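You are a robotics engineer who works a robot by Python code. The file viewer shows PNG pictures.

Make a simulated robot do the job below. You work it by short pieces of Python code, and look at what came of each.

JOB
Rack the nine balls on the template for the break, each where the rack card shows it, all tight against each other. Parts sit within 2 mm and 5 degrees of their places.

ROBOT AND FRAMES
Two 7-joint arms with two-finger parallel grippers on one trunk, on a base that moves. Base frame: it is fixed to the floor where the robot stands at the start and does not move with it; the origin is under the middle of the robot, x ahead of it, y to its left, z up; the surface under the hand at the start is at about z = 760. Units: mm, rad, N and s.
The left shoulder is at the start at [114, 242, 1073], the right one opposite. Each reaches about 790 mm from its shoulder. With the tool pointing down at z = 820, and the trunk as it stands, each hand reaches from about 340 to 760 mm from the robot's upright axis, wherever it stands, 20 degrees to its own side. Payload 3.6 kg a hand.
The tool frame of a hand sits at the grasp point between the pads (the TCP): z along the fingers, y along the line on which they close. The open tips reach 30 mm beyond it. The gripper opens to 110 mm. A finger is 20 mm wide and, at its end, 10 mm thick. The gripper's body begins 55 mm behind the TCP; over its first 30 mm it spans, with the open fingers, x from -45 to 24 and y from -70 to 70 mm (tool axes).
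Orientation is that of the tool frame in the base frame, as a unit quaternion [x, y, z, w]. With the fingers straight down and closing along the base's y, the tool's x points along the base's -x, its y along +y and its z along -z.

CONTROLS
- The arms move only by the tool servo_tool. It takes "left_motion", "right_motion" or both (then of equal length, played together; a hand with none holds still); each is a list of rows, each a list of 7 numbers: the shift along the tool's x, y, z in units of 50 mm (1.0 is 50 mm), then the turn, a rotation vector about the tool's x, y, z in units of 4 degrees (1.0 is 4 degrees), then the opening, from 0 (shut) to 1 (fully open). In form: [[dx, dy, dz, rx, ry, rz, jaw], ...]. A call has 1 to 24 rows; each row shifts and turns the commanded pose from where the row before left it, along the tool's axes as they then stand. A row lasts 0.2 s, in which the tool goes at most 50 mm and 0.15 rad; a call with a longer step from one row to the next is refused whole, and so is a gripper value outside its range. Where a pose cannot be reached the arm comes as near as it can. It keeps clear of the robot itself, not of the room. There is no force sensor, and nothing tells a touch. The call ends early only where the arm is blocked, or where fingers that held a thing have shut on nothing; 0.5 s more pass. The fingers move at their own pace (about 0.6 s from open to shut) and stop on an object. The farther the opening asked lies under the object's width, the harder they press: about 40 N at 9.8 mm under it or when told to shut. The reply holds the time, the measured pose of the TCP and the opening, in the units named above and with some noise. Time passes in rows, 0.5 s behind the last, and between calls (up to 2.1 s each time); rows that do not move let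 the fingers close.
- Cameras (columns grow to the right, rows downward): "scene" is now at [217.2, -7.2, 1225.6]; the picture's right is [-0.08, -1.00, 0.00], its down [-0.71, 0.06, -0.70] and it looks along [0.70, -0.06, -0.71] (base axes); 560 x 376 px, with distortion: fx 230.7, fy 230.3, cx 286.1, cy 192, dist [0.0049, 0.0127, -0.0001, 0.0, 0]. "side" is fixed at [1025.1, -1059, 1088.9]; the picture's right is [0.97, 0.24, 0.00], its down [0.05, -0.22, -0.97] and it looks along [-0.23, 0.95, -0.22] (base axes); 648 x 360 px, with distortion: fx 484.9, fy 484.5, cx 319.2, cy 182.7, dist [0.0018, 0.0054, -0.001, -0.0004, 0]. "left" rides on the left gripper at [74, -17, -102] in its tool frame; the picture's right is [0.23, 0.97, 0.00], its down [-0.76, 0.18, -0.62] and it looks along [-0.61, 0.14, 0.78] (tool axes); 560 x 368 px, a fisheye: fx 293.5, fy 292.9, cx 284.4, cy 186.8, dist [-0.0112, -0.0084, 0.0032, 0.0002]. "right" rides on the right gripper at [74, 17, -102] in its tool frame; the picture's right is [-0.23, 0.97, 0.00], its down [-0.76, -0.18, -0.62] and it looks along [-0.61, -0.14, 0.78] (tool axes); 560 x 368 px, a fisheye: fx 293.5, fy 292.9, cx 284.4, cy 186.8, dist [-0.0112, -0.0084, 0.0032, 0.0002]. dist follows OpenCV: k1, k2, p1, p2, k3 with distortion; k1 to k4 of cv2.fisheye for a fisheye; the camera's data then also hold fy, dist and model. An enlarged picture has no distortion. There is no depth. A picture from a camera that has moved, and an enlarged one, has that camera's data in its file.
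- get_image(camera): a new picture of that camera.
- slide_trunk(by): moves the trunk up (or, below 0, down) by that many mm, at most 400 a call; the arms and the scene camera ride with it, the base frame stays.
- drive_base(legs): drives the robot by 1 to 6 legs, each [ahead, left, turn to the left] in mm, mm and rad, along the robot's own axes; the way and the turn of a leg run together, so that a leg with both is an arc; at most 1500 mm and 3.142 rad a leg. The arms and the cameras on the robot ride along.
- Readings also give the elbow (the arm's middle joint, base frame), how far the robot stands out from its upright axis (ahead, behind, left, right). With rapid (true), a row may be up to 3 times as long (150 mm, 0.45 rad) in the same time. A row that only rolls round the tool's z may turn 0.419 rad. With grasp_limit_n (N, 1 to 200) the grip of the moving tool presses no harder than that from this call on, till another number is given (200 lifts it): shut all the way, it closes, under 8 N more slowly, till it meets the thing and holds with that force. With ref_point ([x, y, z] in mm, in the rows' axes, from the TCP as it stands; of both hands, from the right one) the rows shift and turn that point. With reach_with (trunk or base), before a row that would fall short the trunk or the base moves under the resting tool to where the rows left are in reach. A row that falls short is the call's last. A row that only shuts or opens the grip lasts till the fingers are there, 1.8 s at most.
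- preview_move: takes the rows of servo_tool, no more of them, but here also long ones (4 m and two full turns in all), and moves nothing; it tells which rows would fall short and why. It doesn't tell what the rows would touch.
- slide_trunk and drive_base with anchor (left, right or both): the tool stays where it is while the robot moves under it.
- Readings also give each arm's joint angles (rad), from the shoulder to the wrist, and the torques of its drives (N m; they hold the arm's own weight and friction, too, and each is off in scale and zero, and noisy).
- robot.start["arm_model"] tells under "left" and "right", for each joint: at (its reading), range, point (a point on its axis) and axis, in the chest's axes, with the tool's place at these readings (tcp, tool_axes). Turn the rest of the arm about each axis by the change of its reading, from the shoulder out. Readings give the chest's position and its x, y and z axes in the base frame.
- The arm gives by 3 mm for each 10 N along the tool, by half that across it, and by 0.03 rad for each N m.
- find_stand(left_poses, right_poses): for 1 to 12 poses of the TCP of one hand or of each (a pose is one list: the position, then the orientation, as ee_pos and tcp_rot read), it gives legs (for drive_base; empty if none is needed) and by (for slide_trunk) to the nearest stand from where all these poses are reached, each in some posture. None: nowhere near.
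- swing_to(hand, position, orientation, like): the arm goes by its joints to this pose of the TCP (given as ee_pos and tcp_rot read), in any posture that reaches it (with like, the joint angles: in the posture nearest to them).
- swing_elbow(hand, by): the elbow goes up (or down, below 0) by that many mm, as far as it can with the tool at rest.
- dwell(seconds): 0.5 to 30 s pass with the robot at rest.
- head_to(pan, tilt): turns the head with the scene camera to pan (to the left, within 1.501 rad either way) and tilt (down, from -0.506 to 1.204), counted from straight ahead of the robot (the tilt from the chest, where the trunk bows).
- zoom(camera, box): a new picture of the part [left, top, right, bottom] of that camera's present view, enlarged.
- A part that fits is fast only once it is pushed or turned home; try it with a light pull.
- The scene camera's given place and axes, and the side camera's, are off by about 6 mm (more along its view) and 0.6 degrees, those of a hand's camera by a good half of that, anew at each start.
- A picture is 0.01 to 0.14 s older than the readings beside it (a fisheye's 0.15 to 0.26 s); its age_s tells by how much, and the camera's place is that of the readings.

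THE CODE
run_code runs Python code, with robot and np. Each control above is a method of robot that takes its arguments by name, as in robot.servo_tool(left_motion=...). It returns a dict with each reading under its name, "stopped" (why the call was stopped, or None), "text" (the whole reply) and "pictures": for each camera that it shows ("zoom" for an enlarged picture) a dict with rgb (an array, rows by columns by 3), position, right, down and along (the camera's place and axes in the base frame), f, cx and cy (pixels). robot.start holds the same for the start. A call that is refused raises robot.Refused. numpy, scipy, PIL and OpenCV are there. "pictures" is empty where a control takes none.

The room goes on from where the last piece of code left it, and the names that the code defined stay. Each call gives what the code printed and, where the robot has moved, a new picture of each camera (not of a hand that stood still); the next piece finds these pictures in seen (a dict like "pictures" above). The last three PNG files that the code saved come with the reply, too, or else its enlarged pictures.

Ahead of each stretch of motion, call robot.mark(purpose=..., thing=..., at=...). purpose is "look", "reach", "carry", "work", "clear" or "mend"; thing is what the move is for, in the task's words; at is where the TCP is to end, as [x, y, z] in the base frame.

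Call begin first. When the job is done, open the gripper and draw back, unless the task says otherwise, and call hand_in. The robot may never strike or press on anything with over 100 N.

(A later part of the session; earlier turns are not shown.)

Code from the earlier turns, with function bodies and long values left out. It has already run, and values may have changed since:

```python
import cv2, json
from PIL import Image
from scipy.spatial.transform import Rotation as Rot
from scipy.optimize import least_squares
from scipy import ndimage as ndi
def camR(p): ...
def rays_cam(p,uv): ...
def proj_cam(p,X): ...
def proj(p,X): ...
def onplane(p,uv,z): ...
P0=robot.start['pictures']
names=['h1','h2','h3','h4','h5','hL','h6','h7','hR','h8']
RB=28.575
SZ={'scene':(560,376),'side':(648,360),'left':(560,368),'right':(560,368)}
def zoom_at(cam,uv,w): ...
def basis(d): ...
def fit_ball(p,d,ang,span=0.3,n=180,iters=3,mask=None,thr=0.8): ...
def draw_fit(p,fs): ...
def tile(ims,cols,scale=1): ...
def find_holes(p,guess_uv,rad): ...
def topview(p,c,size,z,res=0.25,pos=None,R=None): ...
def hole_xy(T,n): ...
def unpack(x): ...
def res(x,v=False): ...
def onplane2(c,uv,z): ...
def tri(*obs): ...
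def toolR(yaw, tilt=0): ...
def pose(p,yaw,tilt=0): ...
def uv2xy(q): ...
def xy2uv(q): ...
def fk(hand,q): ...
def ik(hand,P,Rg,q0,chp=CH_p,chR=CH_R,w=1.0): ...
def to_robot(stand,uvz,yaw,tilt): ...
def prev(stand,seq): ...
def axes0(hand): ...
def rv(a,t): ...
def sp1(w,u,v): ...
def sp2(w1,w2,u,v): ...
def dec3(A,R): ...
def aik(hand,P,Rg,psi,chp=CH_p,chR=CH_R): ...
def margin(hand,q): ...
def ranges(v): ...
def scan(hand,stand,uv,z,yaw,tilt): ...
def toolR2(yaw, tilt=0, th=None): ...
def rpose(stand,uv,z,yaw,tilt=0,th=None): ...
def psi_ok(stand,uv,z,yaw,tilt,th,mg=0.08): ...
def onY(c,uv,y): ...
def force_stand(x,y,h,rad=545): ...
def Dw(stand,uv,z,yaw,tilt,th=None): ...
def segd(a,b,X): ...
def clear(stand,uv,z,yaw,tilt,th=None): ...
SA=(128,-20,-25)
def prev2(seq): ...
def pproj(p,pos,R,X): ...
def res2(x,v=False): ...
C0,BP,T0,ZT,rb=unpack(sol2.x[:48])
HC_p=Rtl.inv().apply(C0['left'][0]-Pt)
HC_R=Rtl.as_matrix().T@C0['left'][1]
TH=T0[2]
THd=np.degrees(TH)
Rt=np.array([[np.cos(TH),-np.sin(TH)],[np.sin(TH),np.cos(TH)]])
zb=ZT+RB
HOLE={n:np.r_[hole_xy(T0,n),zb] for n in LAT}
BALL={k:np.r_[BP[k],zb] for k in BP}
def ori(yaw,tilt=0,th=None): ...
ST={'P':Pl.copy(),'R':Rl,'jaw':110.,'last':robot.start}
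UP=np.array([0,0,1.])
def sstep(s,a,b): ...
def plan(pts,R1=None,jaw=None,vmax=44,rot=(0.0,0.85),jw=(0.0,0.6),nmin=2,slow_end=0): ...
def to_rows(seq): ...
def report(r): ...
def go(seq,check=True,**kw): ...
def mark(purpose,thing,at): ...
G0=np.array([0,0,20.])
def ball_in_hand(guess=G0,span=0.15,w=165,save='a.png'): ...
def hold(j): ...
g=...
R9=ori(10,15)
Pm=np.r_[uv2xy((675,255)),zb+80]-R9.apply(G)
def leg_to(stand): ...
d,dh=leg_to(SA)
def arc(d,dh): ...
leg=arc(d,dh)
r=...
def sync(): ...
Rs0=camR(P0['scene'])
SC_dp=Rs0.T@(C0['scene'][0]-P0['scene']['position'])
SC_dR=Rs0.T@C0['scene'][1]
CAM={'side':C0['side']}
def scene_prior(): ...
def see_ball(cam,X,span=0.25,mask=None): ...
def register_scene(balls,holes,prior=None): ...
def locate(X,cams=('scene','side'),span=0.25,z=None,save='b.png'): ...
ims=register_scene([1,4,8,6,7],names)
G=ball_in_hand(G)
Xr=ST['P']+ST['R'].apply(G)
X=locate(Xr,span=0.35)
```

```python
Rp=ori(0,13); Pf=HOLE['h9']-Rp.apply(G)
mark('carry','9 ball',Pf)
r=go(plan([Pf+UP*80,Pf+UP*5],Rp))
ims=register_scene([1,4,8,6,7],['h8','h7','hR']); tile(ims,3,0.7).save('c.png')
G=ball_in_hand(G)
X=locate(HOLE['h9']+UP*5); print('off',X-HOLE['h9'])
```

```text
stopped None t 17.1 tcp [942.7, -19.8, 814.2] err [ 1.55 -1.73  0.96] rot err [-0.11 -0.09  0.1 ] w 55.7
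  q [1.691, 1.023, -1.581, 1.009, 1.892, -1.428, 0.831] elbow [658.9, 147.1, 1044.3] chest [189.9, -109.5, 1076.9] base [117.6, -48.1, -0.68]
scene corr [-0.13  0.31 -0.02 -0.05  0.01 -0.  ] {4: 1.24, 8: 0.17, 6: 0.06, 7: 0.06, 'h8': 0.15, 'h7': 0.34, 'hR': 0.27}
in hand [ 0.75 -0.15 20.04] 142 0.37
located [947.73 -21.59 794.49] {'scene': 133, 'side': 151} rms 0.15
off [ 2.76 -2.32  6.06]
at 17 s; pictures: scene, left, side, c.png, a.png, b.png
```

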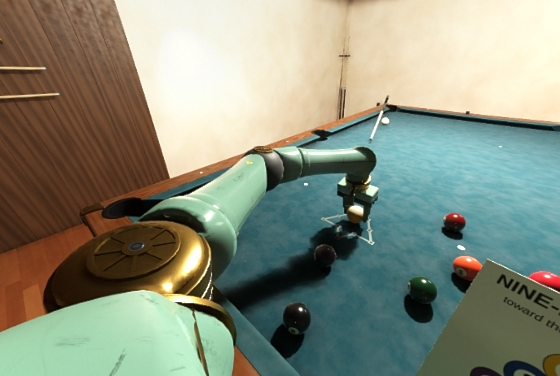

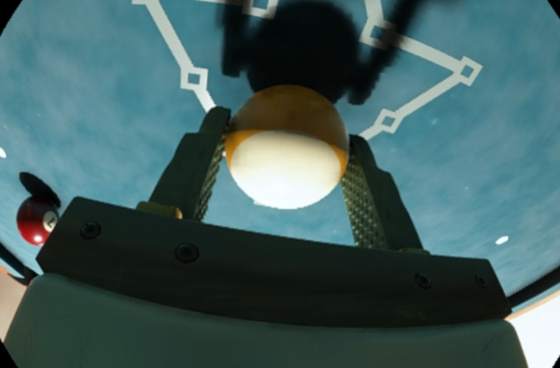

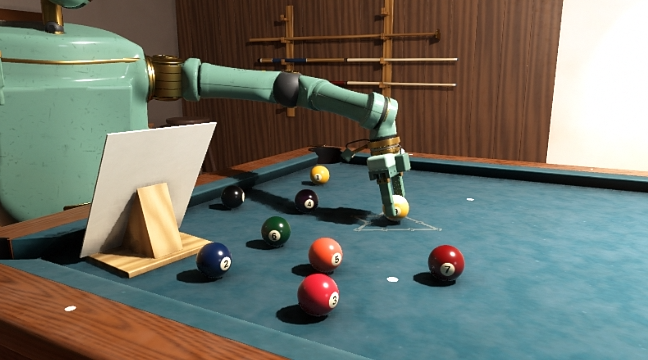

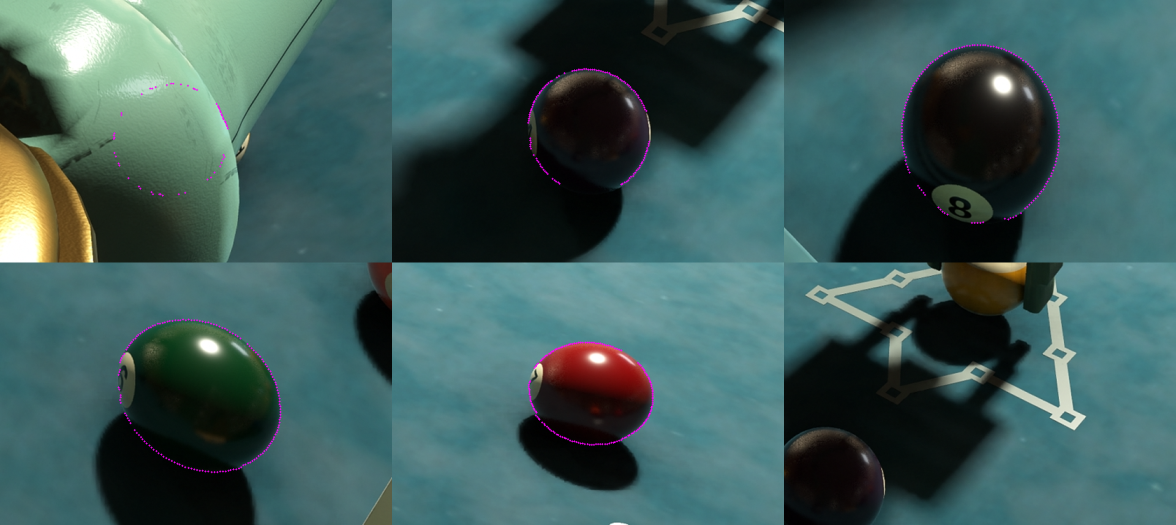

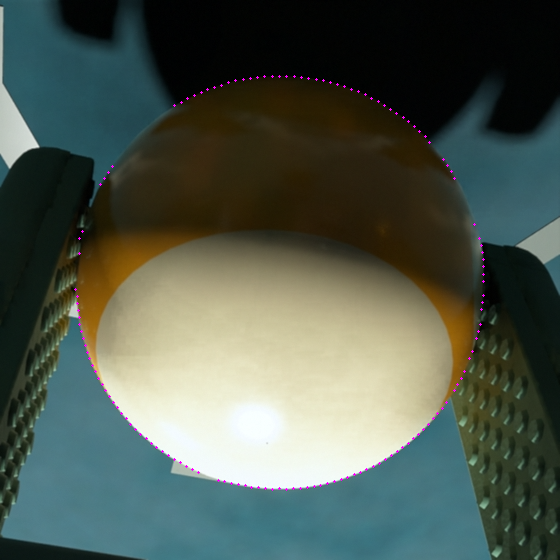

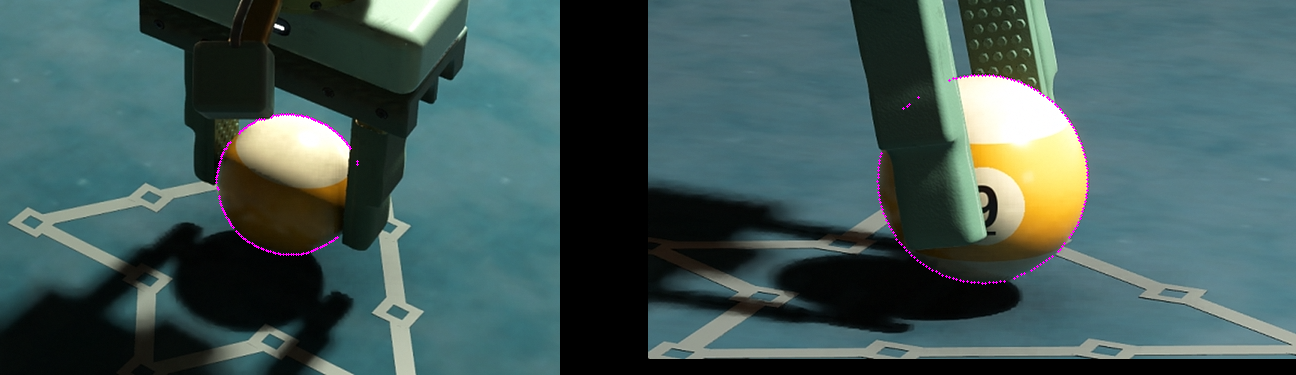

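```python
def set_down(X,target,dz=0.0,n=3):
    d=target+UP*dz-X; P0_=ST['P'].copy(); seq=[]
    for a,b in ((0.7,0.35),(1,0.75),(1,1)): seq.append((P0_+np.r_[d[:2]*a,d[2]*b],ST['R'],ST['jaw']))
    return go(seq)
r=set_down(X,HOLE['h9'],0.1)
X=locate(HOLE['h9']); print('off',X-HOLE['h9'])
```

```text
stopped None t 18.0 tcp [939.6, -16.7, 808.8] err [ 1.2  -0.95  1.52] rot err [-0.11 -0.09  0.1 ] w 55.7
  q [1.676, 1.037, -1.581, 1.026, 1.883, -1.408, 0.831] elbow [655.3, 148.3, 1042.2] chest [189.4, -109.4, 1077.0] base [117.6, -48.1, -0.68]
located [944.79 -18.37 788.3 ] {'scene': 124, 'side': 142} rms 0.19
off [-0.18  0.9  -0.12]
at 18 s; pictures: scene, left, side, b.png
```

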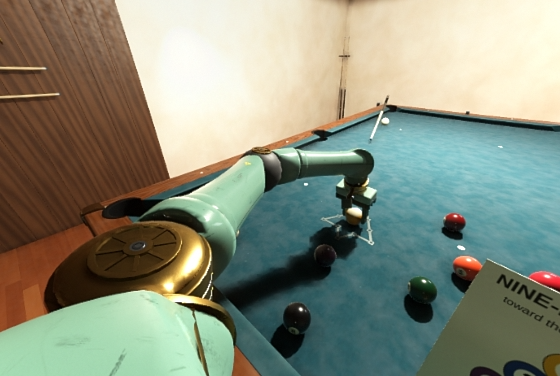

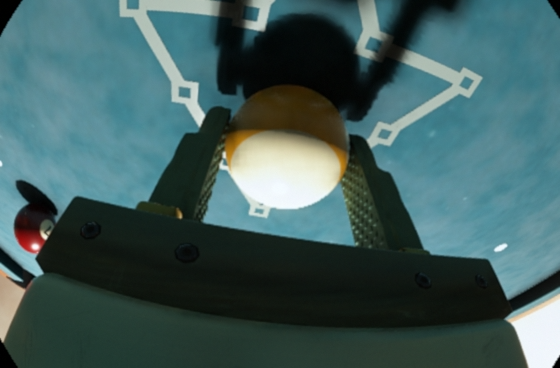

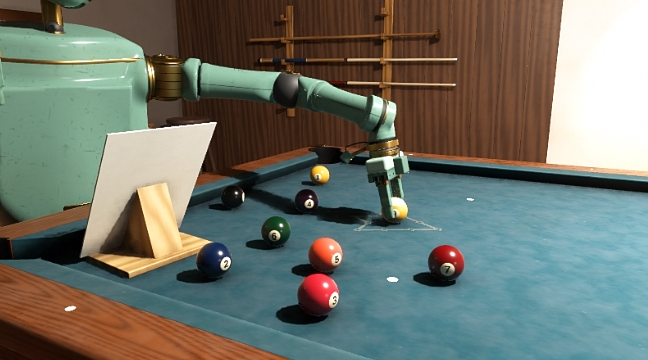

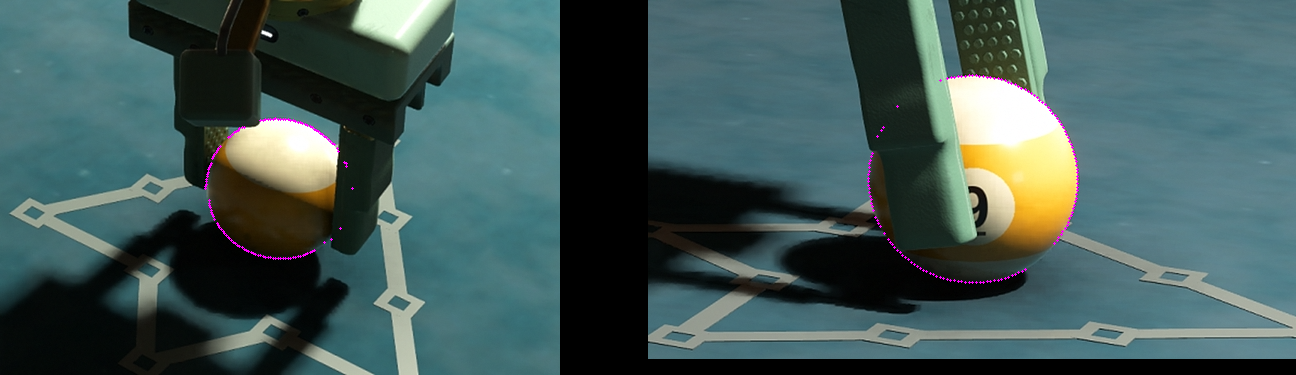

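```python
Pn=ST['P']+[0.1,-0.7,0]
mark('clear','9 ball',Pn)
r=go([(Pn,ST['R'],j) for j in (52,52,56,60,66)])
X=locate(HOLE['h9']); print('off',X-HOLE['h9']); g=ball_in_hand(G)
```

```text
stopped None t 19.5 tcp [938.9, -16.8, 806.9] err [ 0.4  -0.35 -0.38] rot err [0.15 0.01 0.03] w 65.7
  q [1.674, 1.037, -1.581, 1.028, 1.881, -1.41, 0.834] elbow [655.3, 148.3, 1042.2] chest [189.7, -109.5, 1076.9] base [117.6, -48.1, -0.68]
located [943.97 -18.71 788.35] {'scene': 127, 'side': 140} rms 0.16
off [-1.    0.56 -0.08]
in hand [ 0.74 -0.63 18.98] 147 0.32
at 20 s; pictures: scene, left, side, b.png, a.png
```

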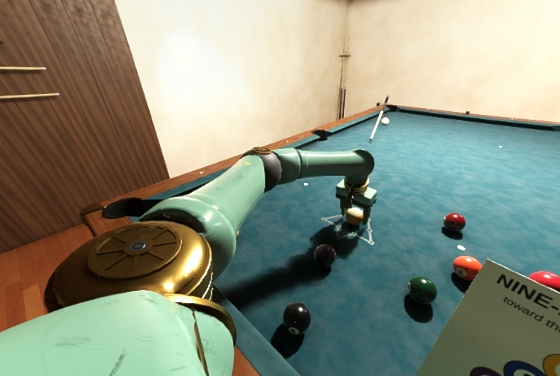

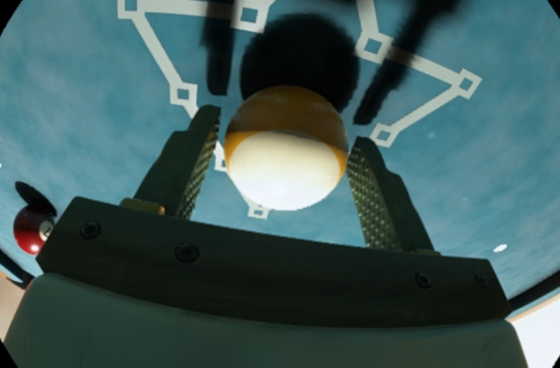

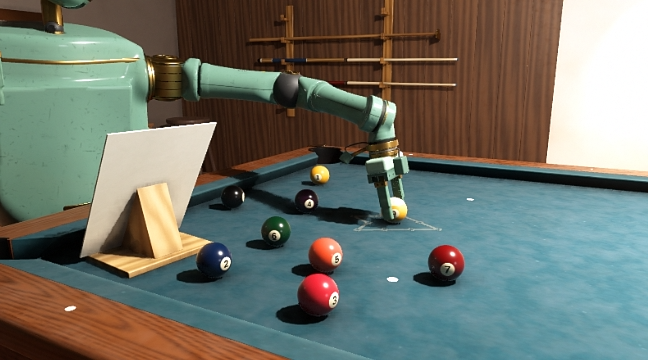

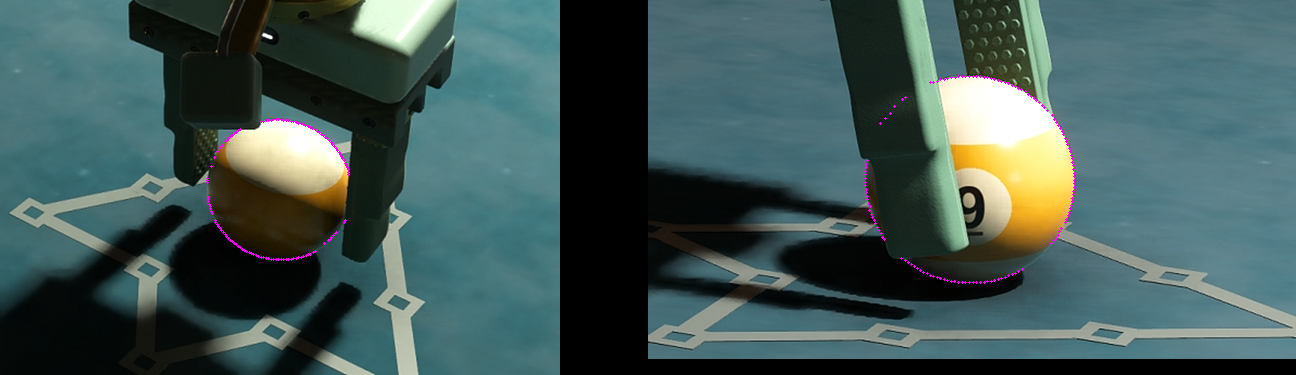

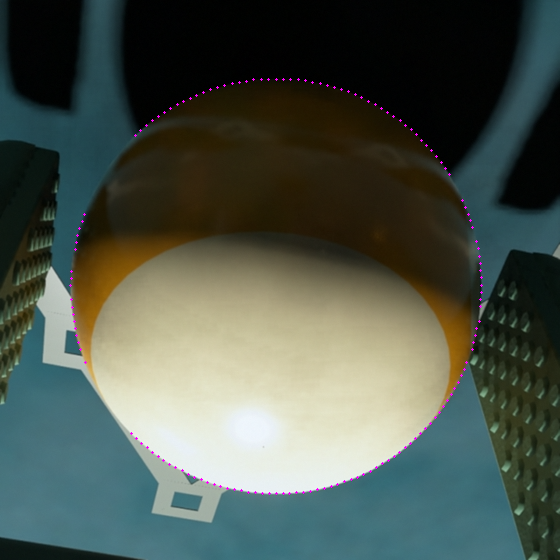

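```python
def hop(Pe,R1,jaw=None,h0=85,h1=85,via=(),s0=35,s1=45,vmax=44):
    Ps=ST['P']; pts=[Ps+UP*15,Ps+UP*h0]+list(via)+[Pe+UP*h1,Pe+UP*20,Pe]
    C=np.array([Ps]+pts); L=np.linalg.norm(np.diff(C,axis=0),axis=1).sum()-45
    return plan(pts,R1,jaw,vmax=vmax,rot=(s0/L,1-s1/L),jw=(s0/L,0.6))
def grip(g,shift=None):
    Pn=ST['P']+ST['R'].apply(shift if shift is not None else [0,0,0])
    return go([(Pn,ST['R'],j) for j in (66,58,52,52)])
PL={}
Rg=ori(30,0); Pg=BALL[4]-Rg.apply(G0)
mark('reach','4 ball',Pg)
r=go(hop(Pg,Rg,78))
PL[9]=locate(HOLE['h9']); print('9 off',PL[9]-HOLE['h9'])
g=ball_in_hand()
if np.linalg.norm(g-G0)<3.5:
    grip(g); G=ball_in_hand(g)
```

```text
stopped None t 22.0 tcp [733.0, 12.6, 807.2] err [-2.53  0.79 -1.22] rot err [ 0.23  0.03 -0.02] w 78.5
  q [1.787, 1.445, -1.752, 1.939, 1.963, -1.623, 1.925] elbow [602.3, 261.5, 1063.8] chest [190.4, -109.1, 1075.5] base [117.6, -48.1, -0.68]
located [944.2  -18.27 788.63] {'scene': 136, 'side': 167} rms 0.31
9 off [-0.77  1.    0.2 ]
in hand [-0.9  -0.18 25.34] 126 0.44
at 22 s; pictures: scene, left, side, b.png, a.png
```

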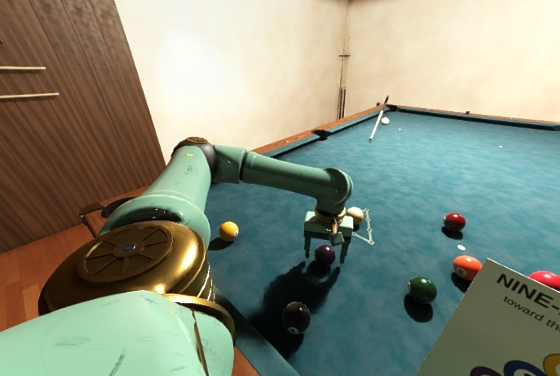

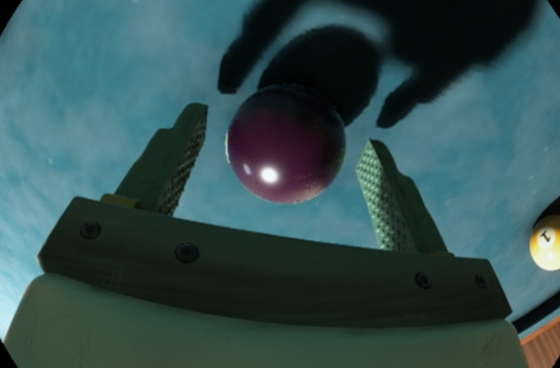

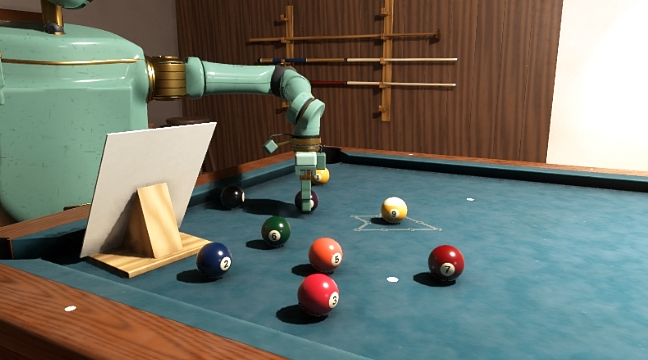

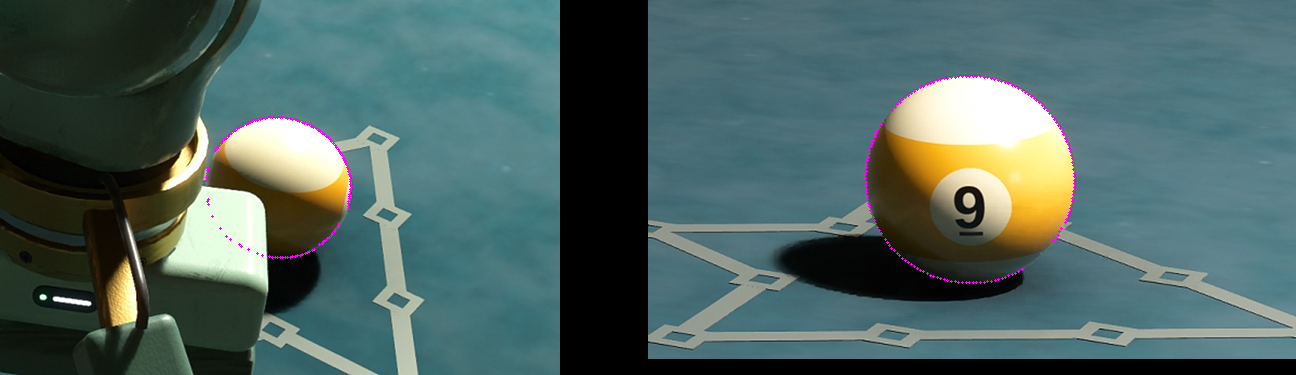

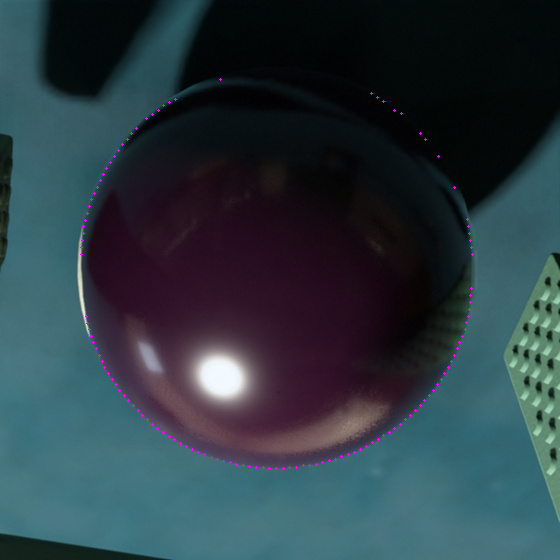

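```python
def polar(p,d,ang,span,n=240,step=0.25,sig=0.6):
    img=ndi.gaussian_filter(p['rgb'].astype(float),(sig,sig,0))
    a,b=basis(d); th=np.linspace(0,2*np.pi,n*4,endpoint=False)
    m=int(span*ang*p['f']/step); rr=ang+np.arange(-m,m+1)*step/p['f']
    D=np.cos(rr)[None,:,None]*d+np.sin(rr)[None,:,None]*(np.cos(th)[:,None,None]*a+np.sin(th)[:,None,None]*b)
    uv=D[...,:2]/D[...,2:]*p['f']+[p['cx'],p['cy']]
    prof=np.stack([ndi.map_coordinates(img[...,c],[uv[...,1],uv[...,0]],order=3,mode='nearest') for c in range(3)],-1)
    return prof,rr,D,uv
gt=Rot.from_quat(r['left_tcp_rot']).inv().apply(BALL[4]-r['left_ee_pos']); print(gt)
Xc=(gt-HC_p)@HC_R; D_=np.linalg.norm(Xc)
p=zoom_at('left',proj_cam(P0['left'],Xc)[0],150)
prof,rr,_,_=polar(p,Xc/D_,np.arcsin(RB/D_),0.1)
Image.fromarray((255*(np.clip(prof,0,255)/255)**0.6).astype(np.uint8).transpose(1,0,2)).resize((1400,500)).save('a.png')
Image.fromarray((255*(p['rgb']/255)**0.6).astype(np.uint8)).resize((1120,1120)).save('b.png')
```

```text
[-2.25 -1.47 18.77]
at 22 s; pictures: a.png, b.png
```

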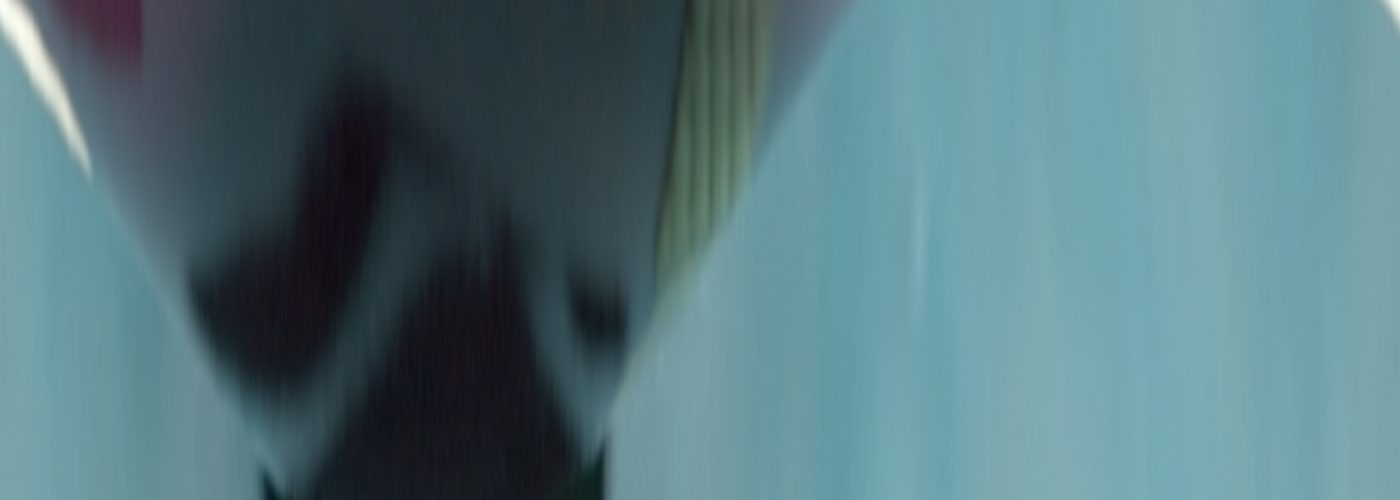

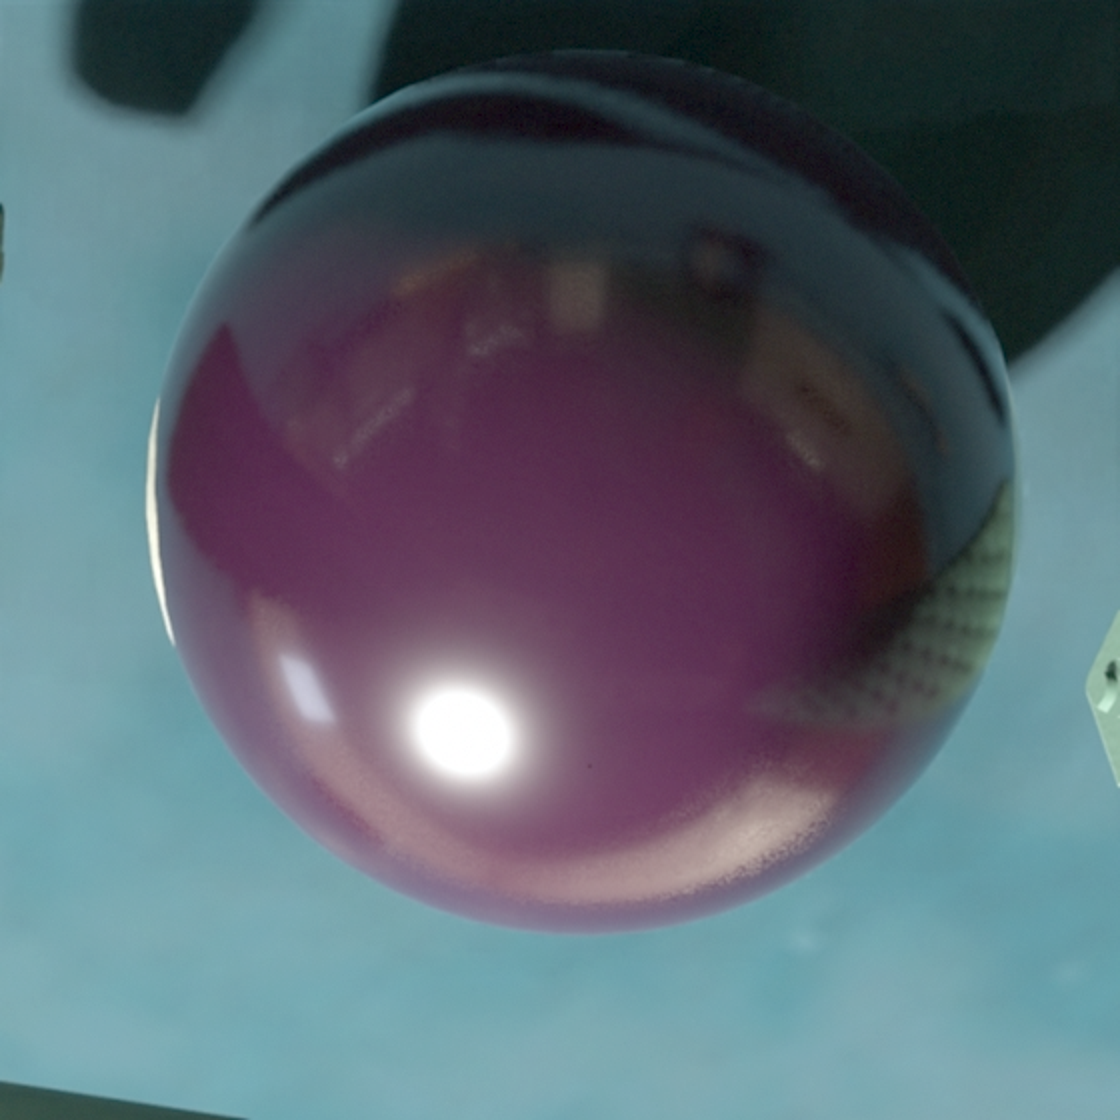

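```python
print(p['age_s'])
r=grip(g); G=ball_in_hand(G0)
print(Rot.from_quat(r['left_tcp_rot']).inv().apply(BALL[4]-r['left_ee_pos']))
```

```text
0.216
stopped None t 23.6 tcp [732.9, 12.4, 807.2] err [-2.63  0.59 -1.22] rot err [ 0.21  0.14 -0.02] w 56.0
  q [1.787, 1.445, -1.752, 1.939, 1.967, -1.625, 1.925] elbow [602.3, 261.5, 1063.8] chest [190.4, -109.1, 1075.5] base [117.6, -48.1, -0.68]
in hand [-0.72 -0.08 19.17] 144 0.36
[-2.43 -1.31 18.77]
at 24 s; pictures: scene, left, side, a.png
```

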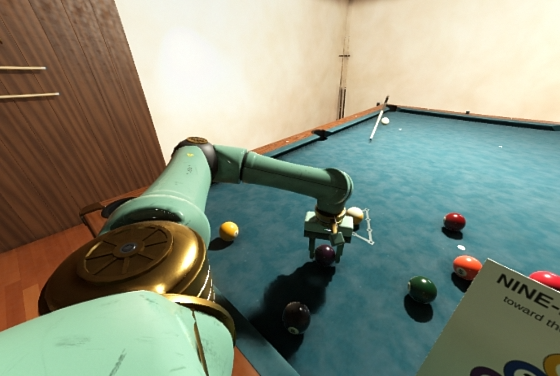

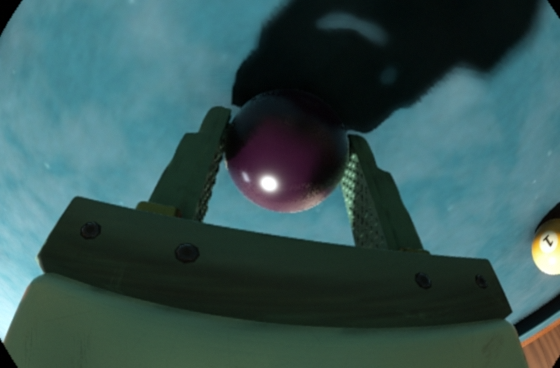

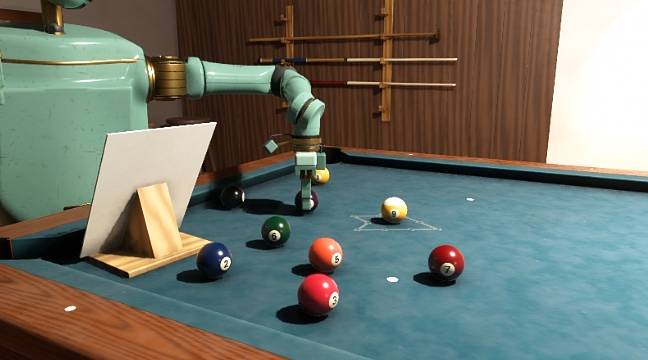

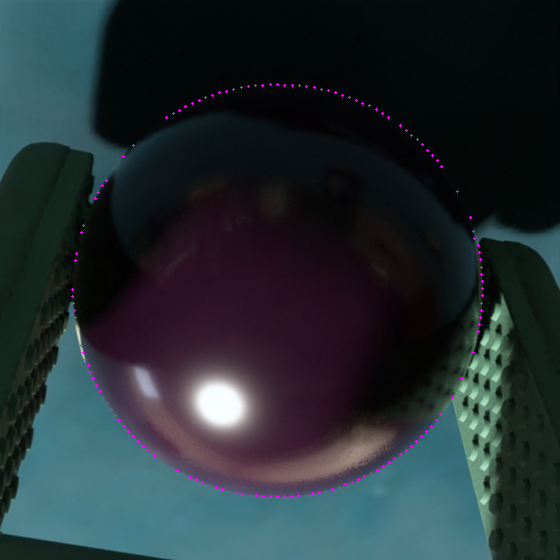

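```python
def outdir(deg): return np.r_[uv2xy((np.cos(np.radians(deg)),np.sin(np.radians(deg)))),0]
def settle(seq,n=1): return seq+[seq[-1]]*n
def offs(X,n): d=X-HOLE[n]; return np.r_[xy2uv(d),d[2]]
def carry(k,Rp,out,dist=7,up=6,via=(),h0=85,h1=80):
    n='h%d'%k; Pf=HOLE[n]-Rp.apply(G); o=outdir(out)
    mark('carry','%d ball'%k,Pf)
    Pe=Pf+o*dist+UP*up; Ps=ST['P']
    pts=[Ps+UP*15,Ps+UP*h0]+list(via)+[Pe+UP*h1+o*14,Pe+UP*18+o*5,Pe]
    L=np.linalg.norm(np.diff(np.array([Ps]+pts),axis=0),axis=1).sum()-45
    go(settle(plan(pts,Rp,rot=(25/L,1-55/L))))
    return HOLE[n]+o*dist+UP*up
Xh=carry(4,ori(58,15),90)
ims=register_scene([8,6,7],['h8','h7','hR','h6']); tile(ims,3,0.7).save('c.png')
G=ball_in_hand(G)
X=locate(Xh); print('off',offs(X,'h4'))
print('9',offs(locate(HOLE['h9'],save=None),'h9'))
```

```text
stopped None t 26.3 tcp [957.7, 38.6, 811.3] err [-0.19 -0.19 -1.46] rot err [0.14 0.13 0.1 ] w 56.0
  q [1.712, 0.962, -1.649, 0.824, 1.848, -1.578, 1.803] elbow [660.9, 129.0, 1045.7] chest [189.0, -108.4, 1077.6] base [117.6, -48.1, -0.68]
scene corr [ 0.11  0.67  0.12 -0.08  0.03 -0.02] {8: 0.11, 6: 0.08, 7: 0.19, 'h7': 0.16, 'hR': 0.25}
in hand [-0.74 -0.1  19.16] 131 0.47
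located [963.15  42.51 793.55] {'scene': 112, 'side': 75} rms 0.26
off [1.   7.23 5.13]
located [944.03 -18.73 788.37] {'scene': 159, 'side': 172} rms 0.12
9 [-1.05  0.27 -0.06]
at 26 s; pictures: scene, left, side, c.png, a.png, b.png
```

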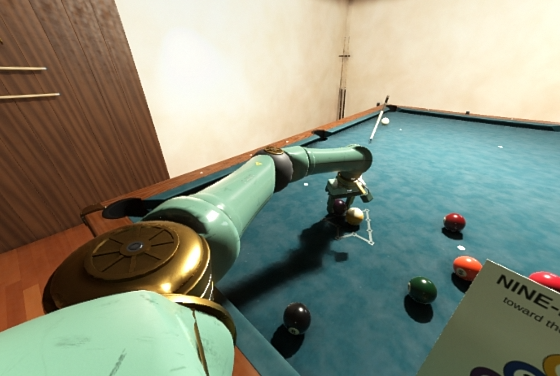

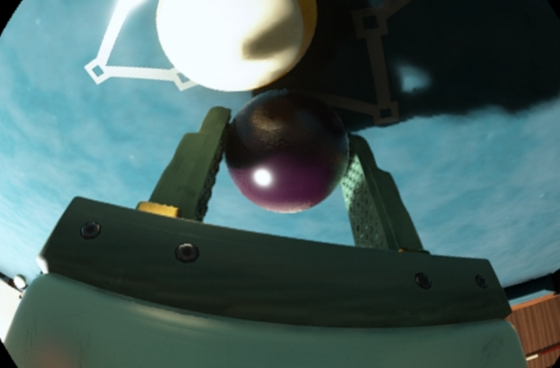

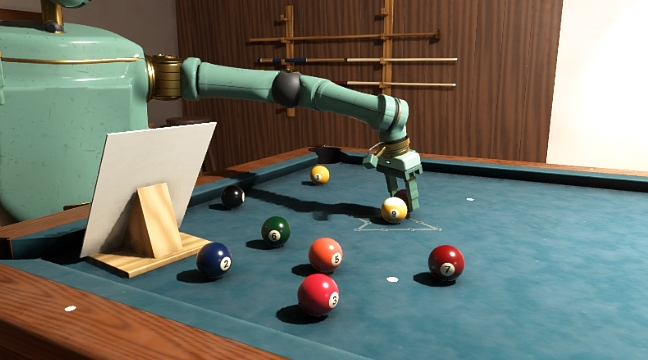

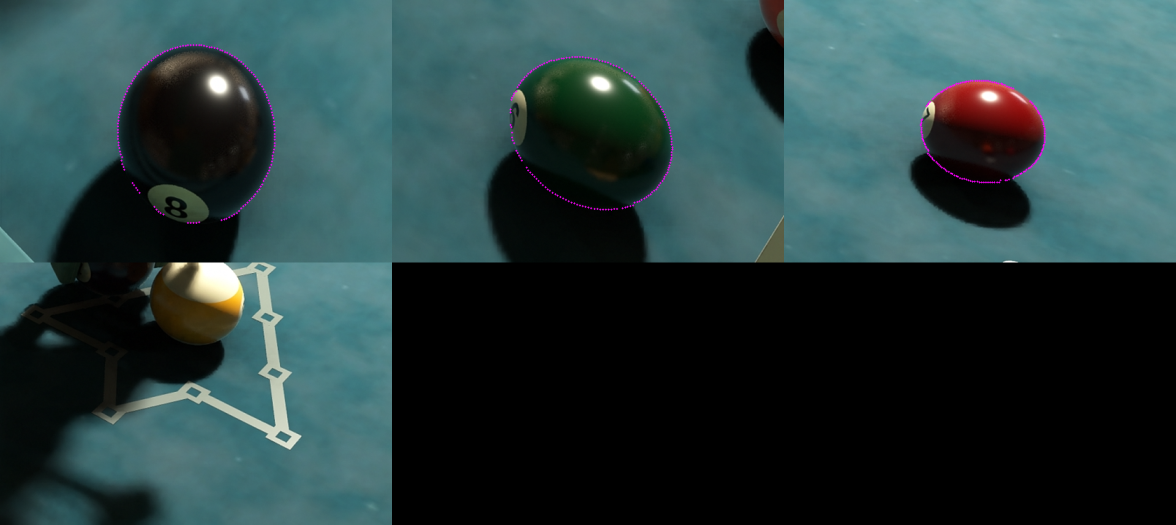

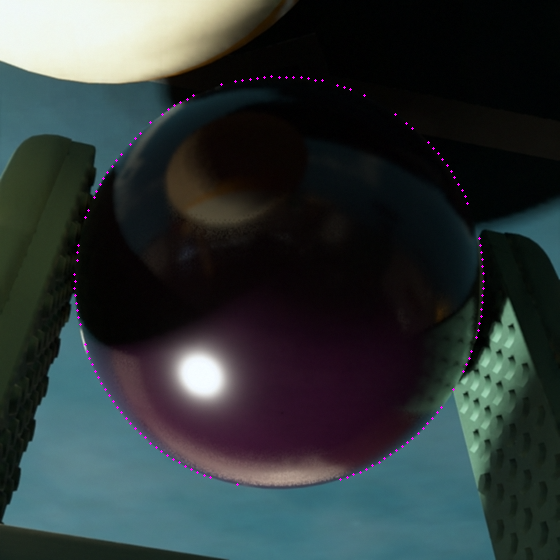

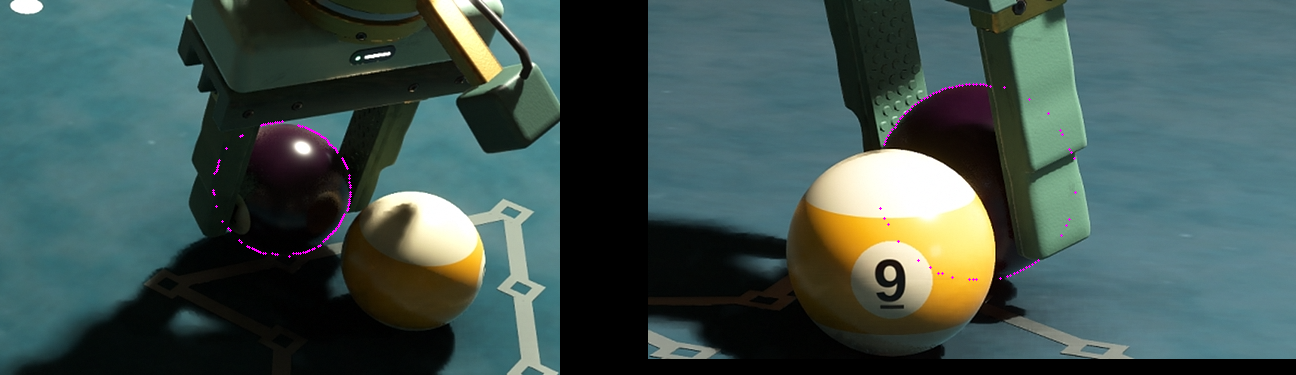

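```python
def hole_obs(p,pos,R,n,search=5):
    # rectify to a top view in table axes, match the square window by its edges
    res_=0.1; half=search+8; m=int(half/res_); gg=np.arange(-m,m+1)*res_
    U,V=np.meshgrid(gg,gg,indexing='ij'); XY=np.stack([U,V],-1)@Rt.T+HOLE[n][:2]
    Xc=(np.concatenate([XY,np.full(U.shape+(1,),ZT+0.3)],-1)-pos)@R
    uv=(Xc[...,:2]/Xc[...,2:]*p['f']+[p['cx'],p['cy']]).astype(np.float32)
    top=cv2.remap(p['rgb'],uv[...,0],uv[...,1],cv2.INTER_CUBIC); I=np.log(top[...,0].astype(np.float32)+6)
    k=np.arange(-60,61)*res_; T=ndi.gaussian_filter((np.maximum(abs(k)[:,None],abs(k)[None,:])>3.5).astype(np.float32),2)
    M=cv2.matchTemplate(I,T,cv2.TM_CCOEFF_NORMED); i,j=np.unravel_index(M.argmax(),M.shape)
    d=Xc[i+60,j+60]; top=(255*(top/255)**0.6).astype(np.uint8); cv2.rectangle(top,(j+25,i+25),(j+95,i+95),(255,0,0),1)
    return d/np.linalg.norm(d),float(M.max()),top
def hand_pose(G,Xguess,balls={},save='c.png',minsc=0.85):
    Rr=Rot.from_quat(ST['last']['left_tcp_rot']); Pr=Xguess-Rr.apply(G)
    pos=Pr+Rr.apply(HC_p); R=Rr.as_matrix()@HC_R; ob=[]; ims=[]; CAM['left']=(pos,R)
    for n in names:
        Xw=np.r_[HOLE[n][:2],ZT+0.3]; Xc=(Xw-pos)@R
        if Xc[2]<0.4*np.linalg.norm(Xc): continue
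        uv=proj_cam(P0['left'],Xc)[0]
        if not(12<uv[0]<548 and 10<uv[1]<250): continue
        p=zoom_at('left',uv,70); d,sc,top=hole_obs(p,pos,R,n)
        if sc>minsc: ob.append((n,Xw,d)); ims.append(top)
    bo=[]
    for k,Xb in balls.items():
        f=see_ball('left',Xb,span=0.12); bo.append((Xb,rays_cam(f['p'],f['pts']))); ims.append(cv2.resize(draw_fit(f['p'],[f]),(261,261)))
    def rs(x):
        Rn=Rot.from_rotvec(x[3:])*Rr; Pn=Xguess+x[:3]-Rn.apply(G); pos=Pn+Rn.apply(HC_p); R=Rn.as_matrix()@HC_R
        r=list(x[:3]/2)+list(x[3:]/0.003)
        for n,Xw,d in ob: r+=list(np.cross((Xw-pos)@R,d)/0.12)
        for Xb,E in bo: r+=list((np.linalg.norm(np.cross(E,(Xb-pos)@R),axis=1)-RB)/0.15/np.sqrt(len(E)/4))
        return np.array(r)
    s=least_squares(rs,np.zeros(6),loss='soft_l1',x_scale='jac')
    print('hand pnp',{o[0]:round(float(v),2) for o,v in zip(ob,np.linalg.norm(s.fun[6:6+3*len(ob)].reshape(-1,3),axis=1)*0.12)},'rot',np.degrees(s.x[3:]),'sd',np.sqrt(np.diag(np.linalg.inv(s.jac.T@s.jac)))[:3])
    if save and ims: tile(ims,5).save(save)
    return Xguess+s.x[:3]
X2=hand_pose(G,X); print(offs(X2,'h4'),offs(X,'h4'))
```

```text
hand pnp {'h1': 0.01, 'hL': 0.05, 'h6': 0.04} rot [ 0.03  0.01 -0.05] sd [0.13 0.16 0.19]
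[1.59 7.46 8.82] [1.   7.23 5.13]
at 26 s; pictures: c.png
```

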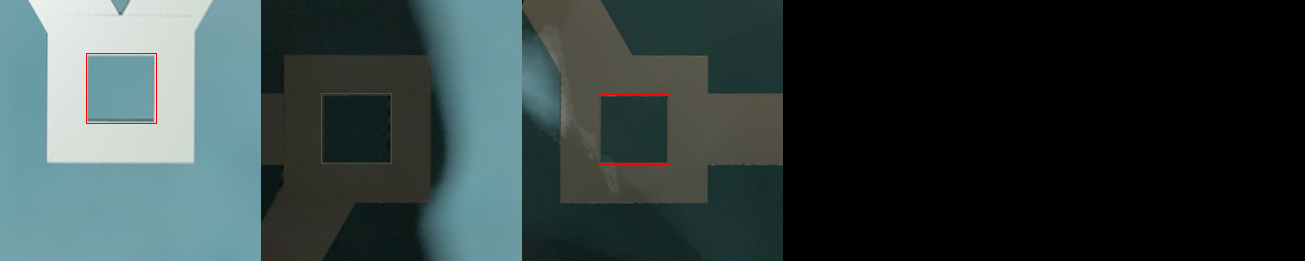

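```python
def set_down(X,target):
    d=target-X; P0_=ST['P'].copy(); seq=[]
    for a,b in ((0.45,0.4),(0.75,0.7),(0.92,0.9),(1,1),(1,1)): seq.append((P0_+np.r_[d[:2]*a,d[2]*b],ST['R'],ST['jaw']))
    return go(seq)
Tg=HOLE['h4']+outdir(90)*0.5+UP*0.8
r=set_down(X,Tg)
ims=register_scene([8,6,7],['h8','h7','hR','h5','h3'])
G=ball_in_hand(G,save=None)
X=locate(Tg,span=0.12); X2=hand_pose(G,X); print(offs(X,'h4'),offs(X2,'h4'))
print('9',offs(locate(HOLE['h9'],save=None),'h9'))
```

```text
stopped None t 27.5 tcp [955.2, 32.5, 806.0] err [ 0.07 -0.07 -2.43] rot err [0.14 0.13 0.1 ] w 56.0
  q [1.705, 0.956, -1.651, 0.836, 1.845, -1.573, 1.822] elbow [663.4, 126.9, 1041.5] chest [189.0, -108.4, 1077.6] base [117.6, -48.1, -0.68]
scene corr [ 0.05  0.57 -0.09 -0.07  0.01 -0.02] {8: 0.12, 6: 0.14, 7: 0.27, 'h7': 0.05, 'hR': 0.27, 'h5': 0.17, 'h3': 0.27}
in hand [-0.72 -0.13 19.12] 124 0.42
located [960.82  35.53 788.82] {'scene': 104, 'side': 73} rms 0.32
hand pnp {'h1': 0.01, 'h6': 0.02} rot [ 0.01  0.03 -0.08] sd [0.14 0.19 0.31]
[ 0.63 -0.11  0.39] [0.06 0.79 0.99]
located [943.95 -19.14 788.39] {'scene': 156, 'side': 173} rms 0.12
9 [-1.02 -0.15 -0.03]
at 28 s; pictures: scene, left, side, b.png, c.png
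```

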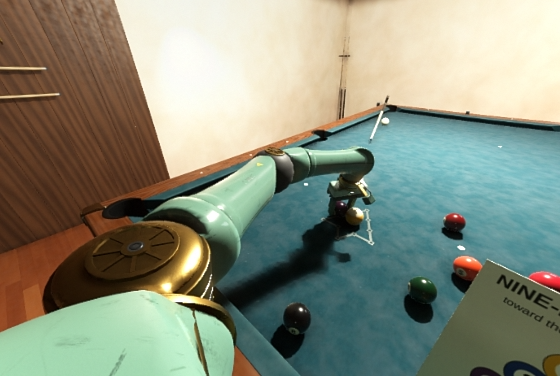

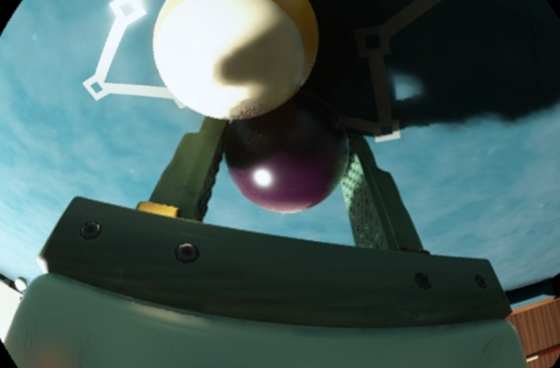

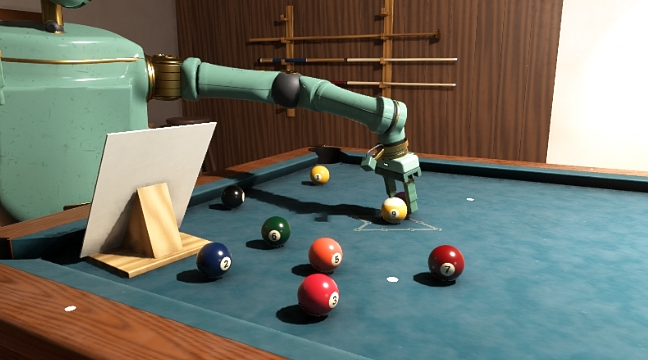

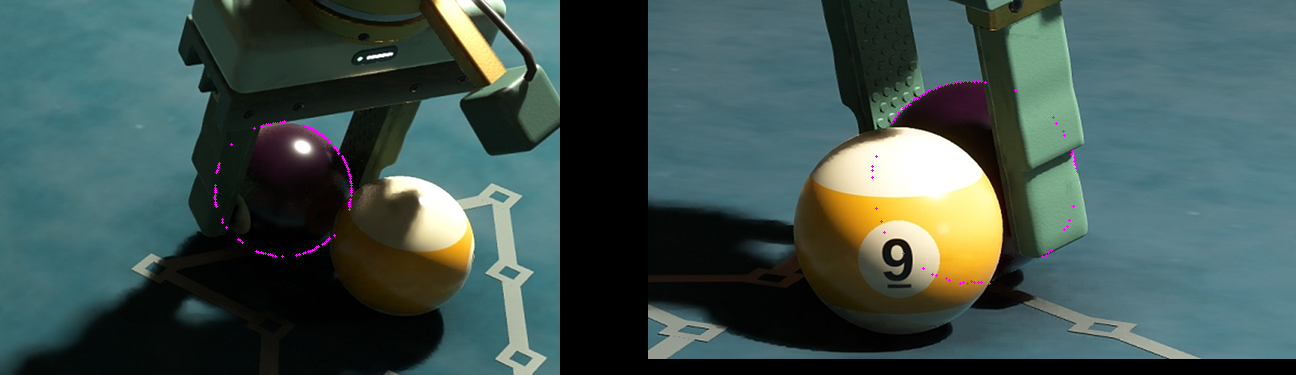

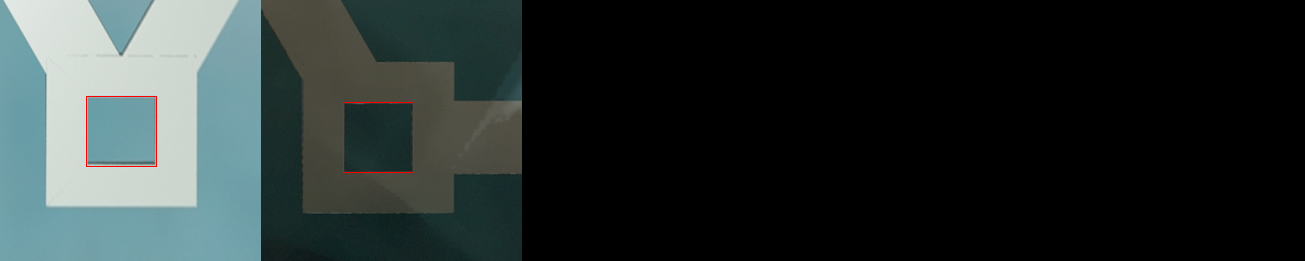

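```python
def release(k,shift=(0,0,0),w=66):
    Pn=ST['P']+np.asarray(shift,float); mark('clear','%d ball'%k,Pn+UP*60)
    return go([(Pn,ST['R'],j) for j in ((56,60,w) if w>62 else (56,w))])
r=release(4)
g=ball_in_hand(G)
X=locate(HOLE['h4'],span=0.12); X2=hand_pose(g,X,minsc=0.75); print(offs(X,'h4'),offs(X2,'h4'))
print('9',offs(locate(HOLE['h9'],save=None),'h9'))
```

```text
stopped None t 28.9 tcp [953.7, 32.9, 806.6] err [-1.43  0.33 -1.83] rot err [0.12 0.25 0.  ] w 66.0
  q [1.705, 0.956, -1.651, 0.834, 1.847, -1.576, 1.82] elbow [663.4, 126.9, 1041.5] chest [188.8, -108.4, 1077.6] base [117.6, -48.1, -0.68]
in hand [-0.04 -0.36 20.41] 110 0.5
located [960.87  35.46 787.55] {'scene': 92, 'side': 70} rms 0.95
hand pnp {'h1': 0.01, 'hL': 0.02, 'h6': 0.02} rot [0.04 0.01 0.  ] sd [0.12 0.15 0.18]
[ 0.69 -0.17 -0.88] [-0.1  -0.01  0.03]
located [943.91 -19.22 788.37] {'scene': 161, 'side': 168} rms 0.13
9 [-1.04 -0.24 -0.05]
at 29 s; pictures: scene, left, side, a.png, b.png, c.png
```

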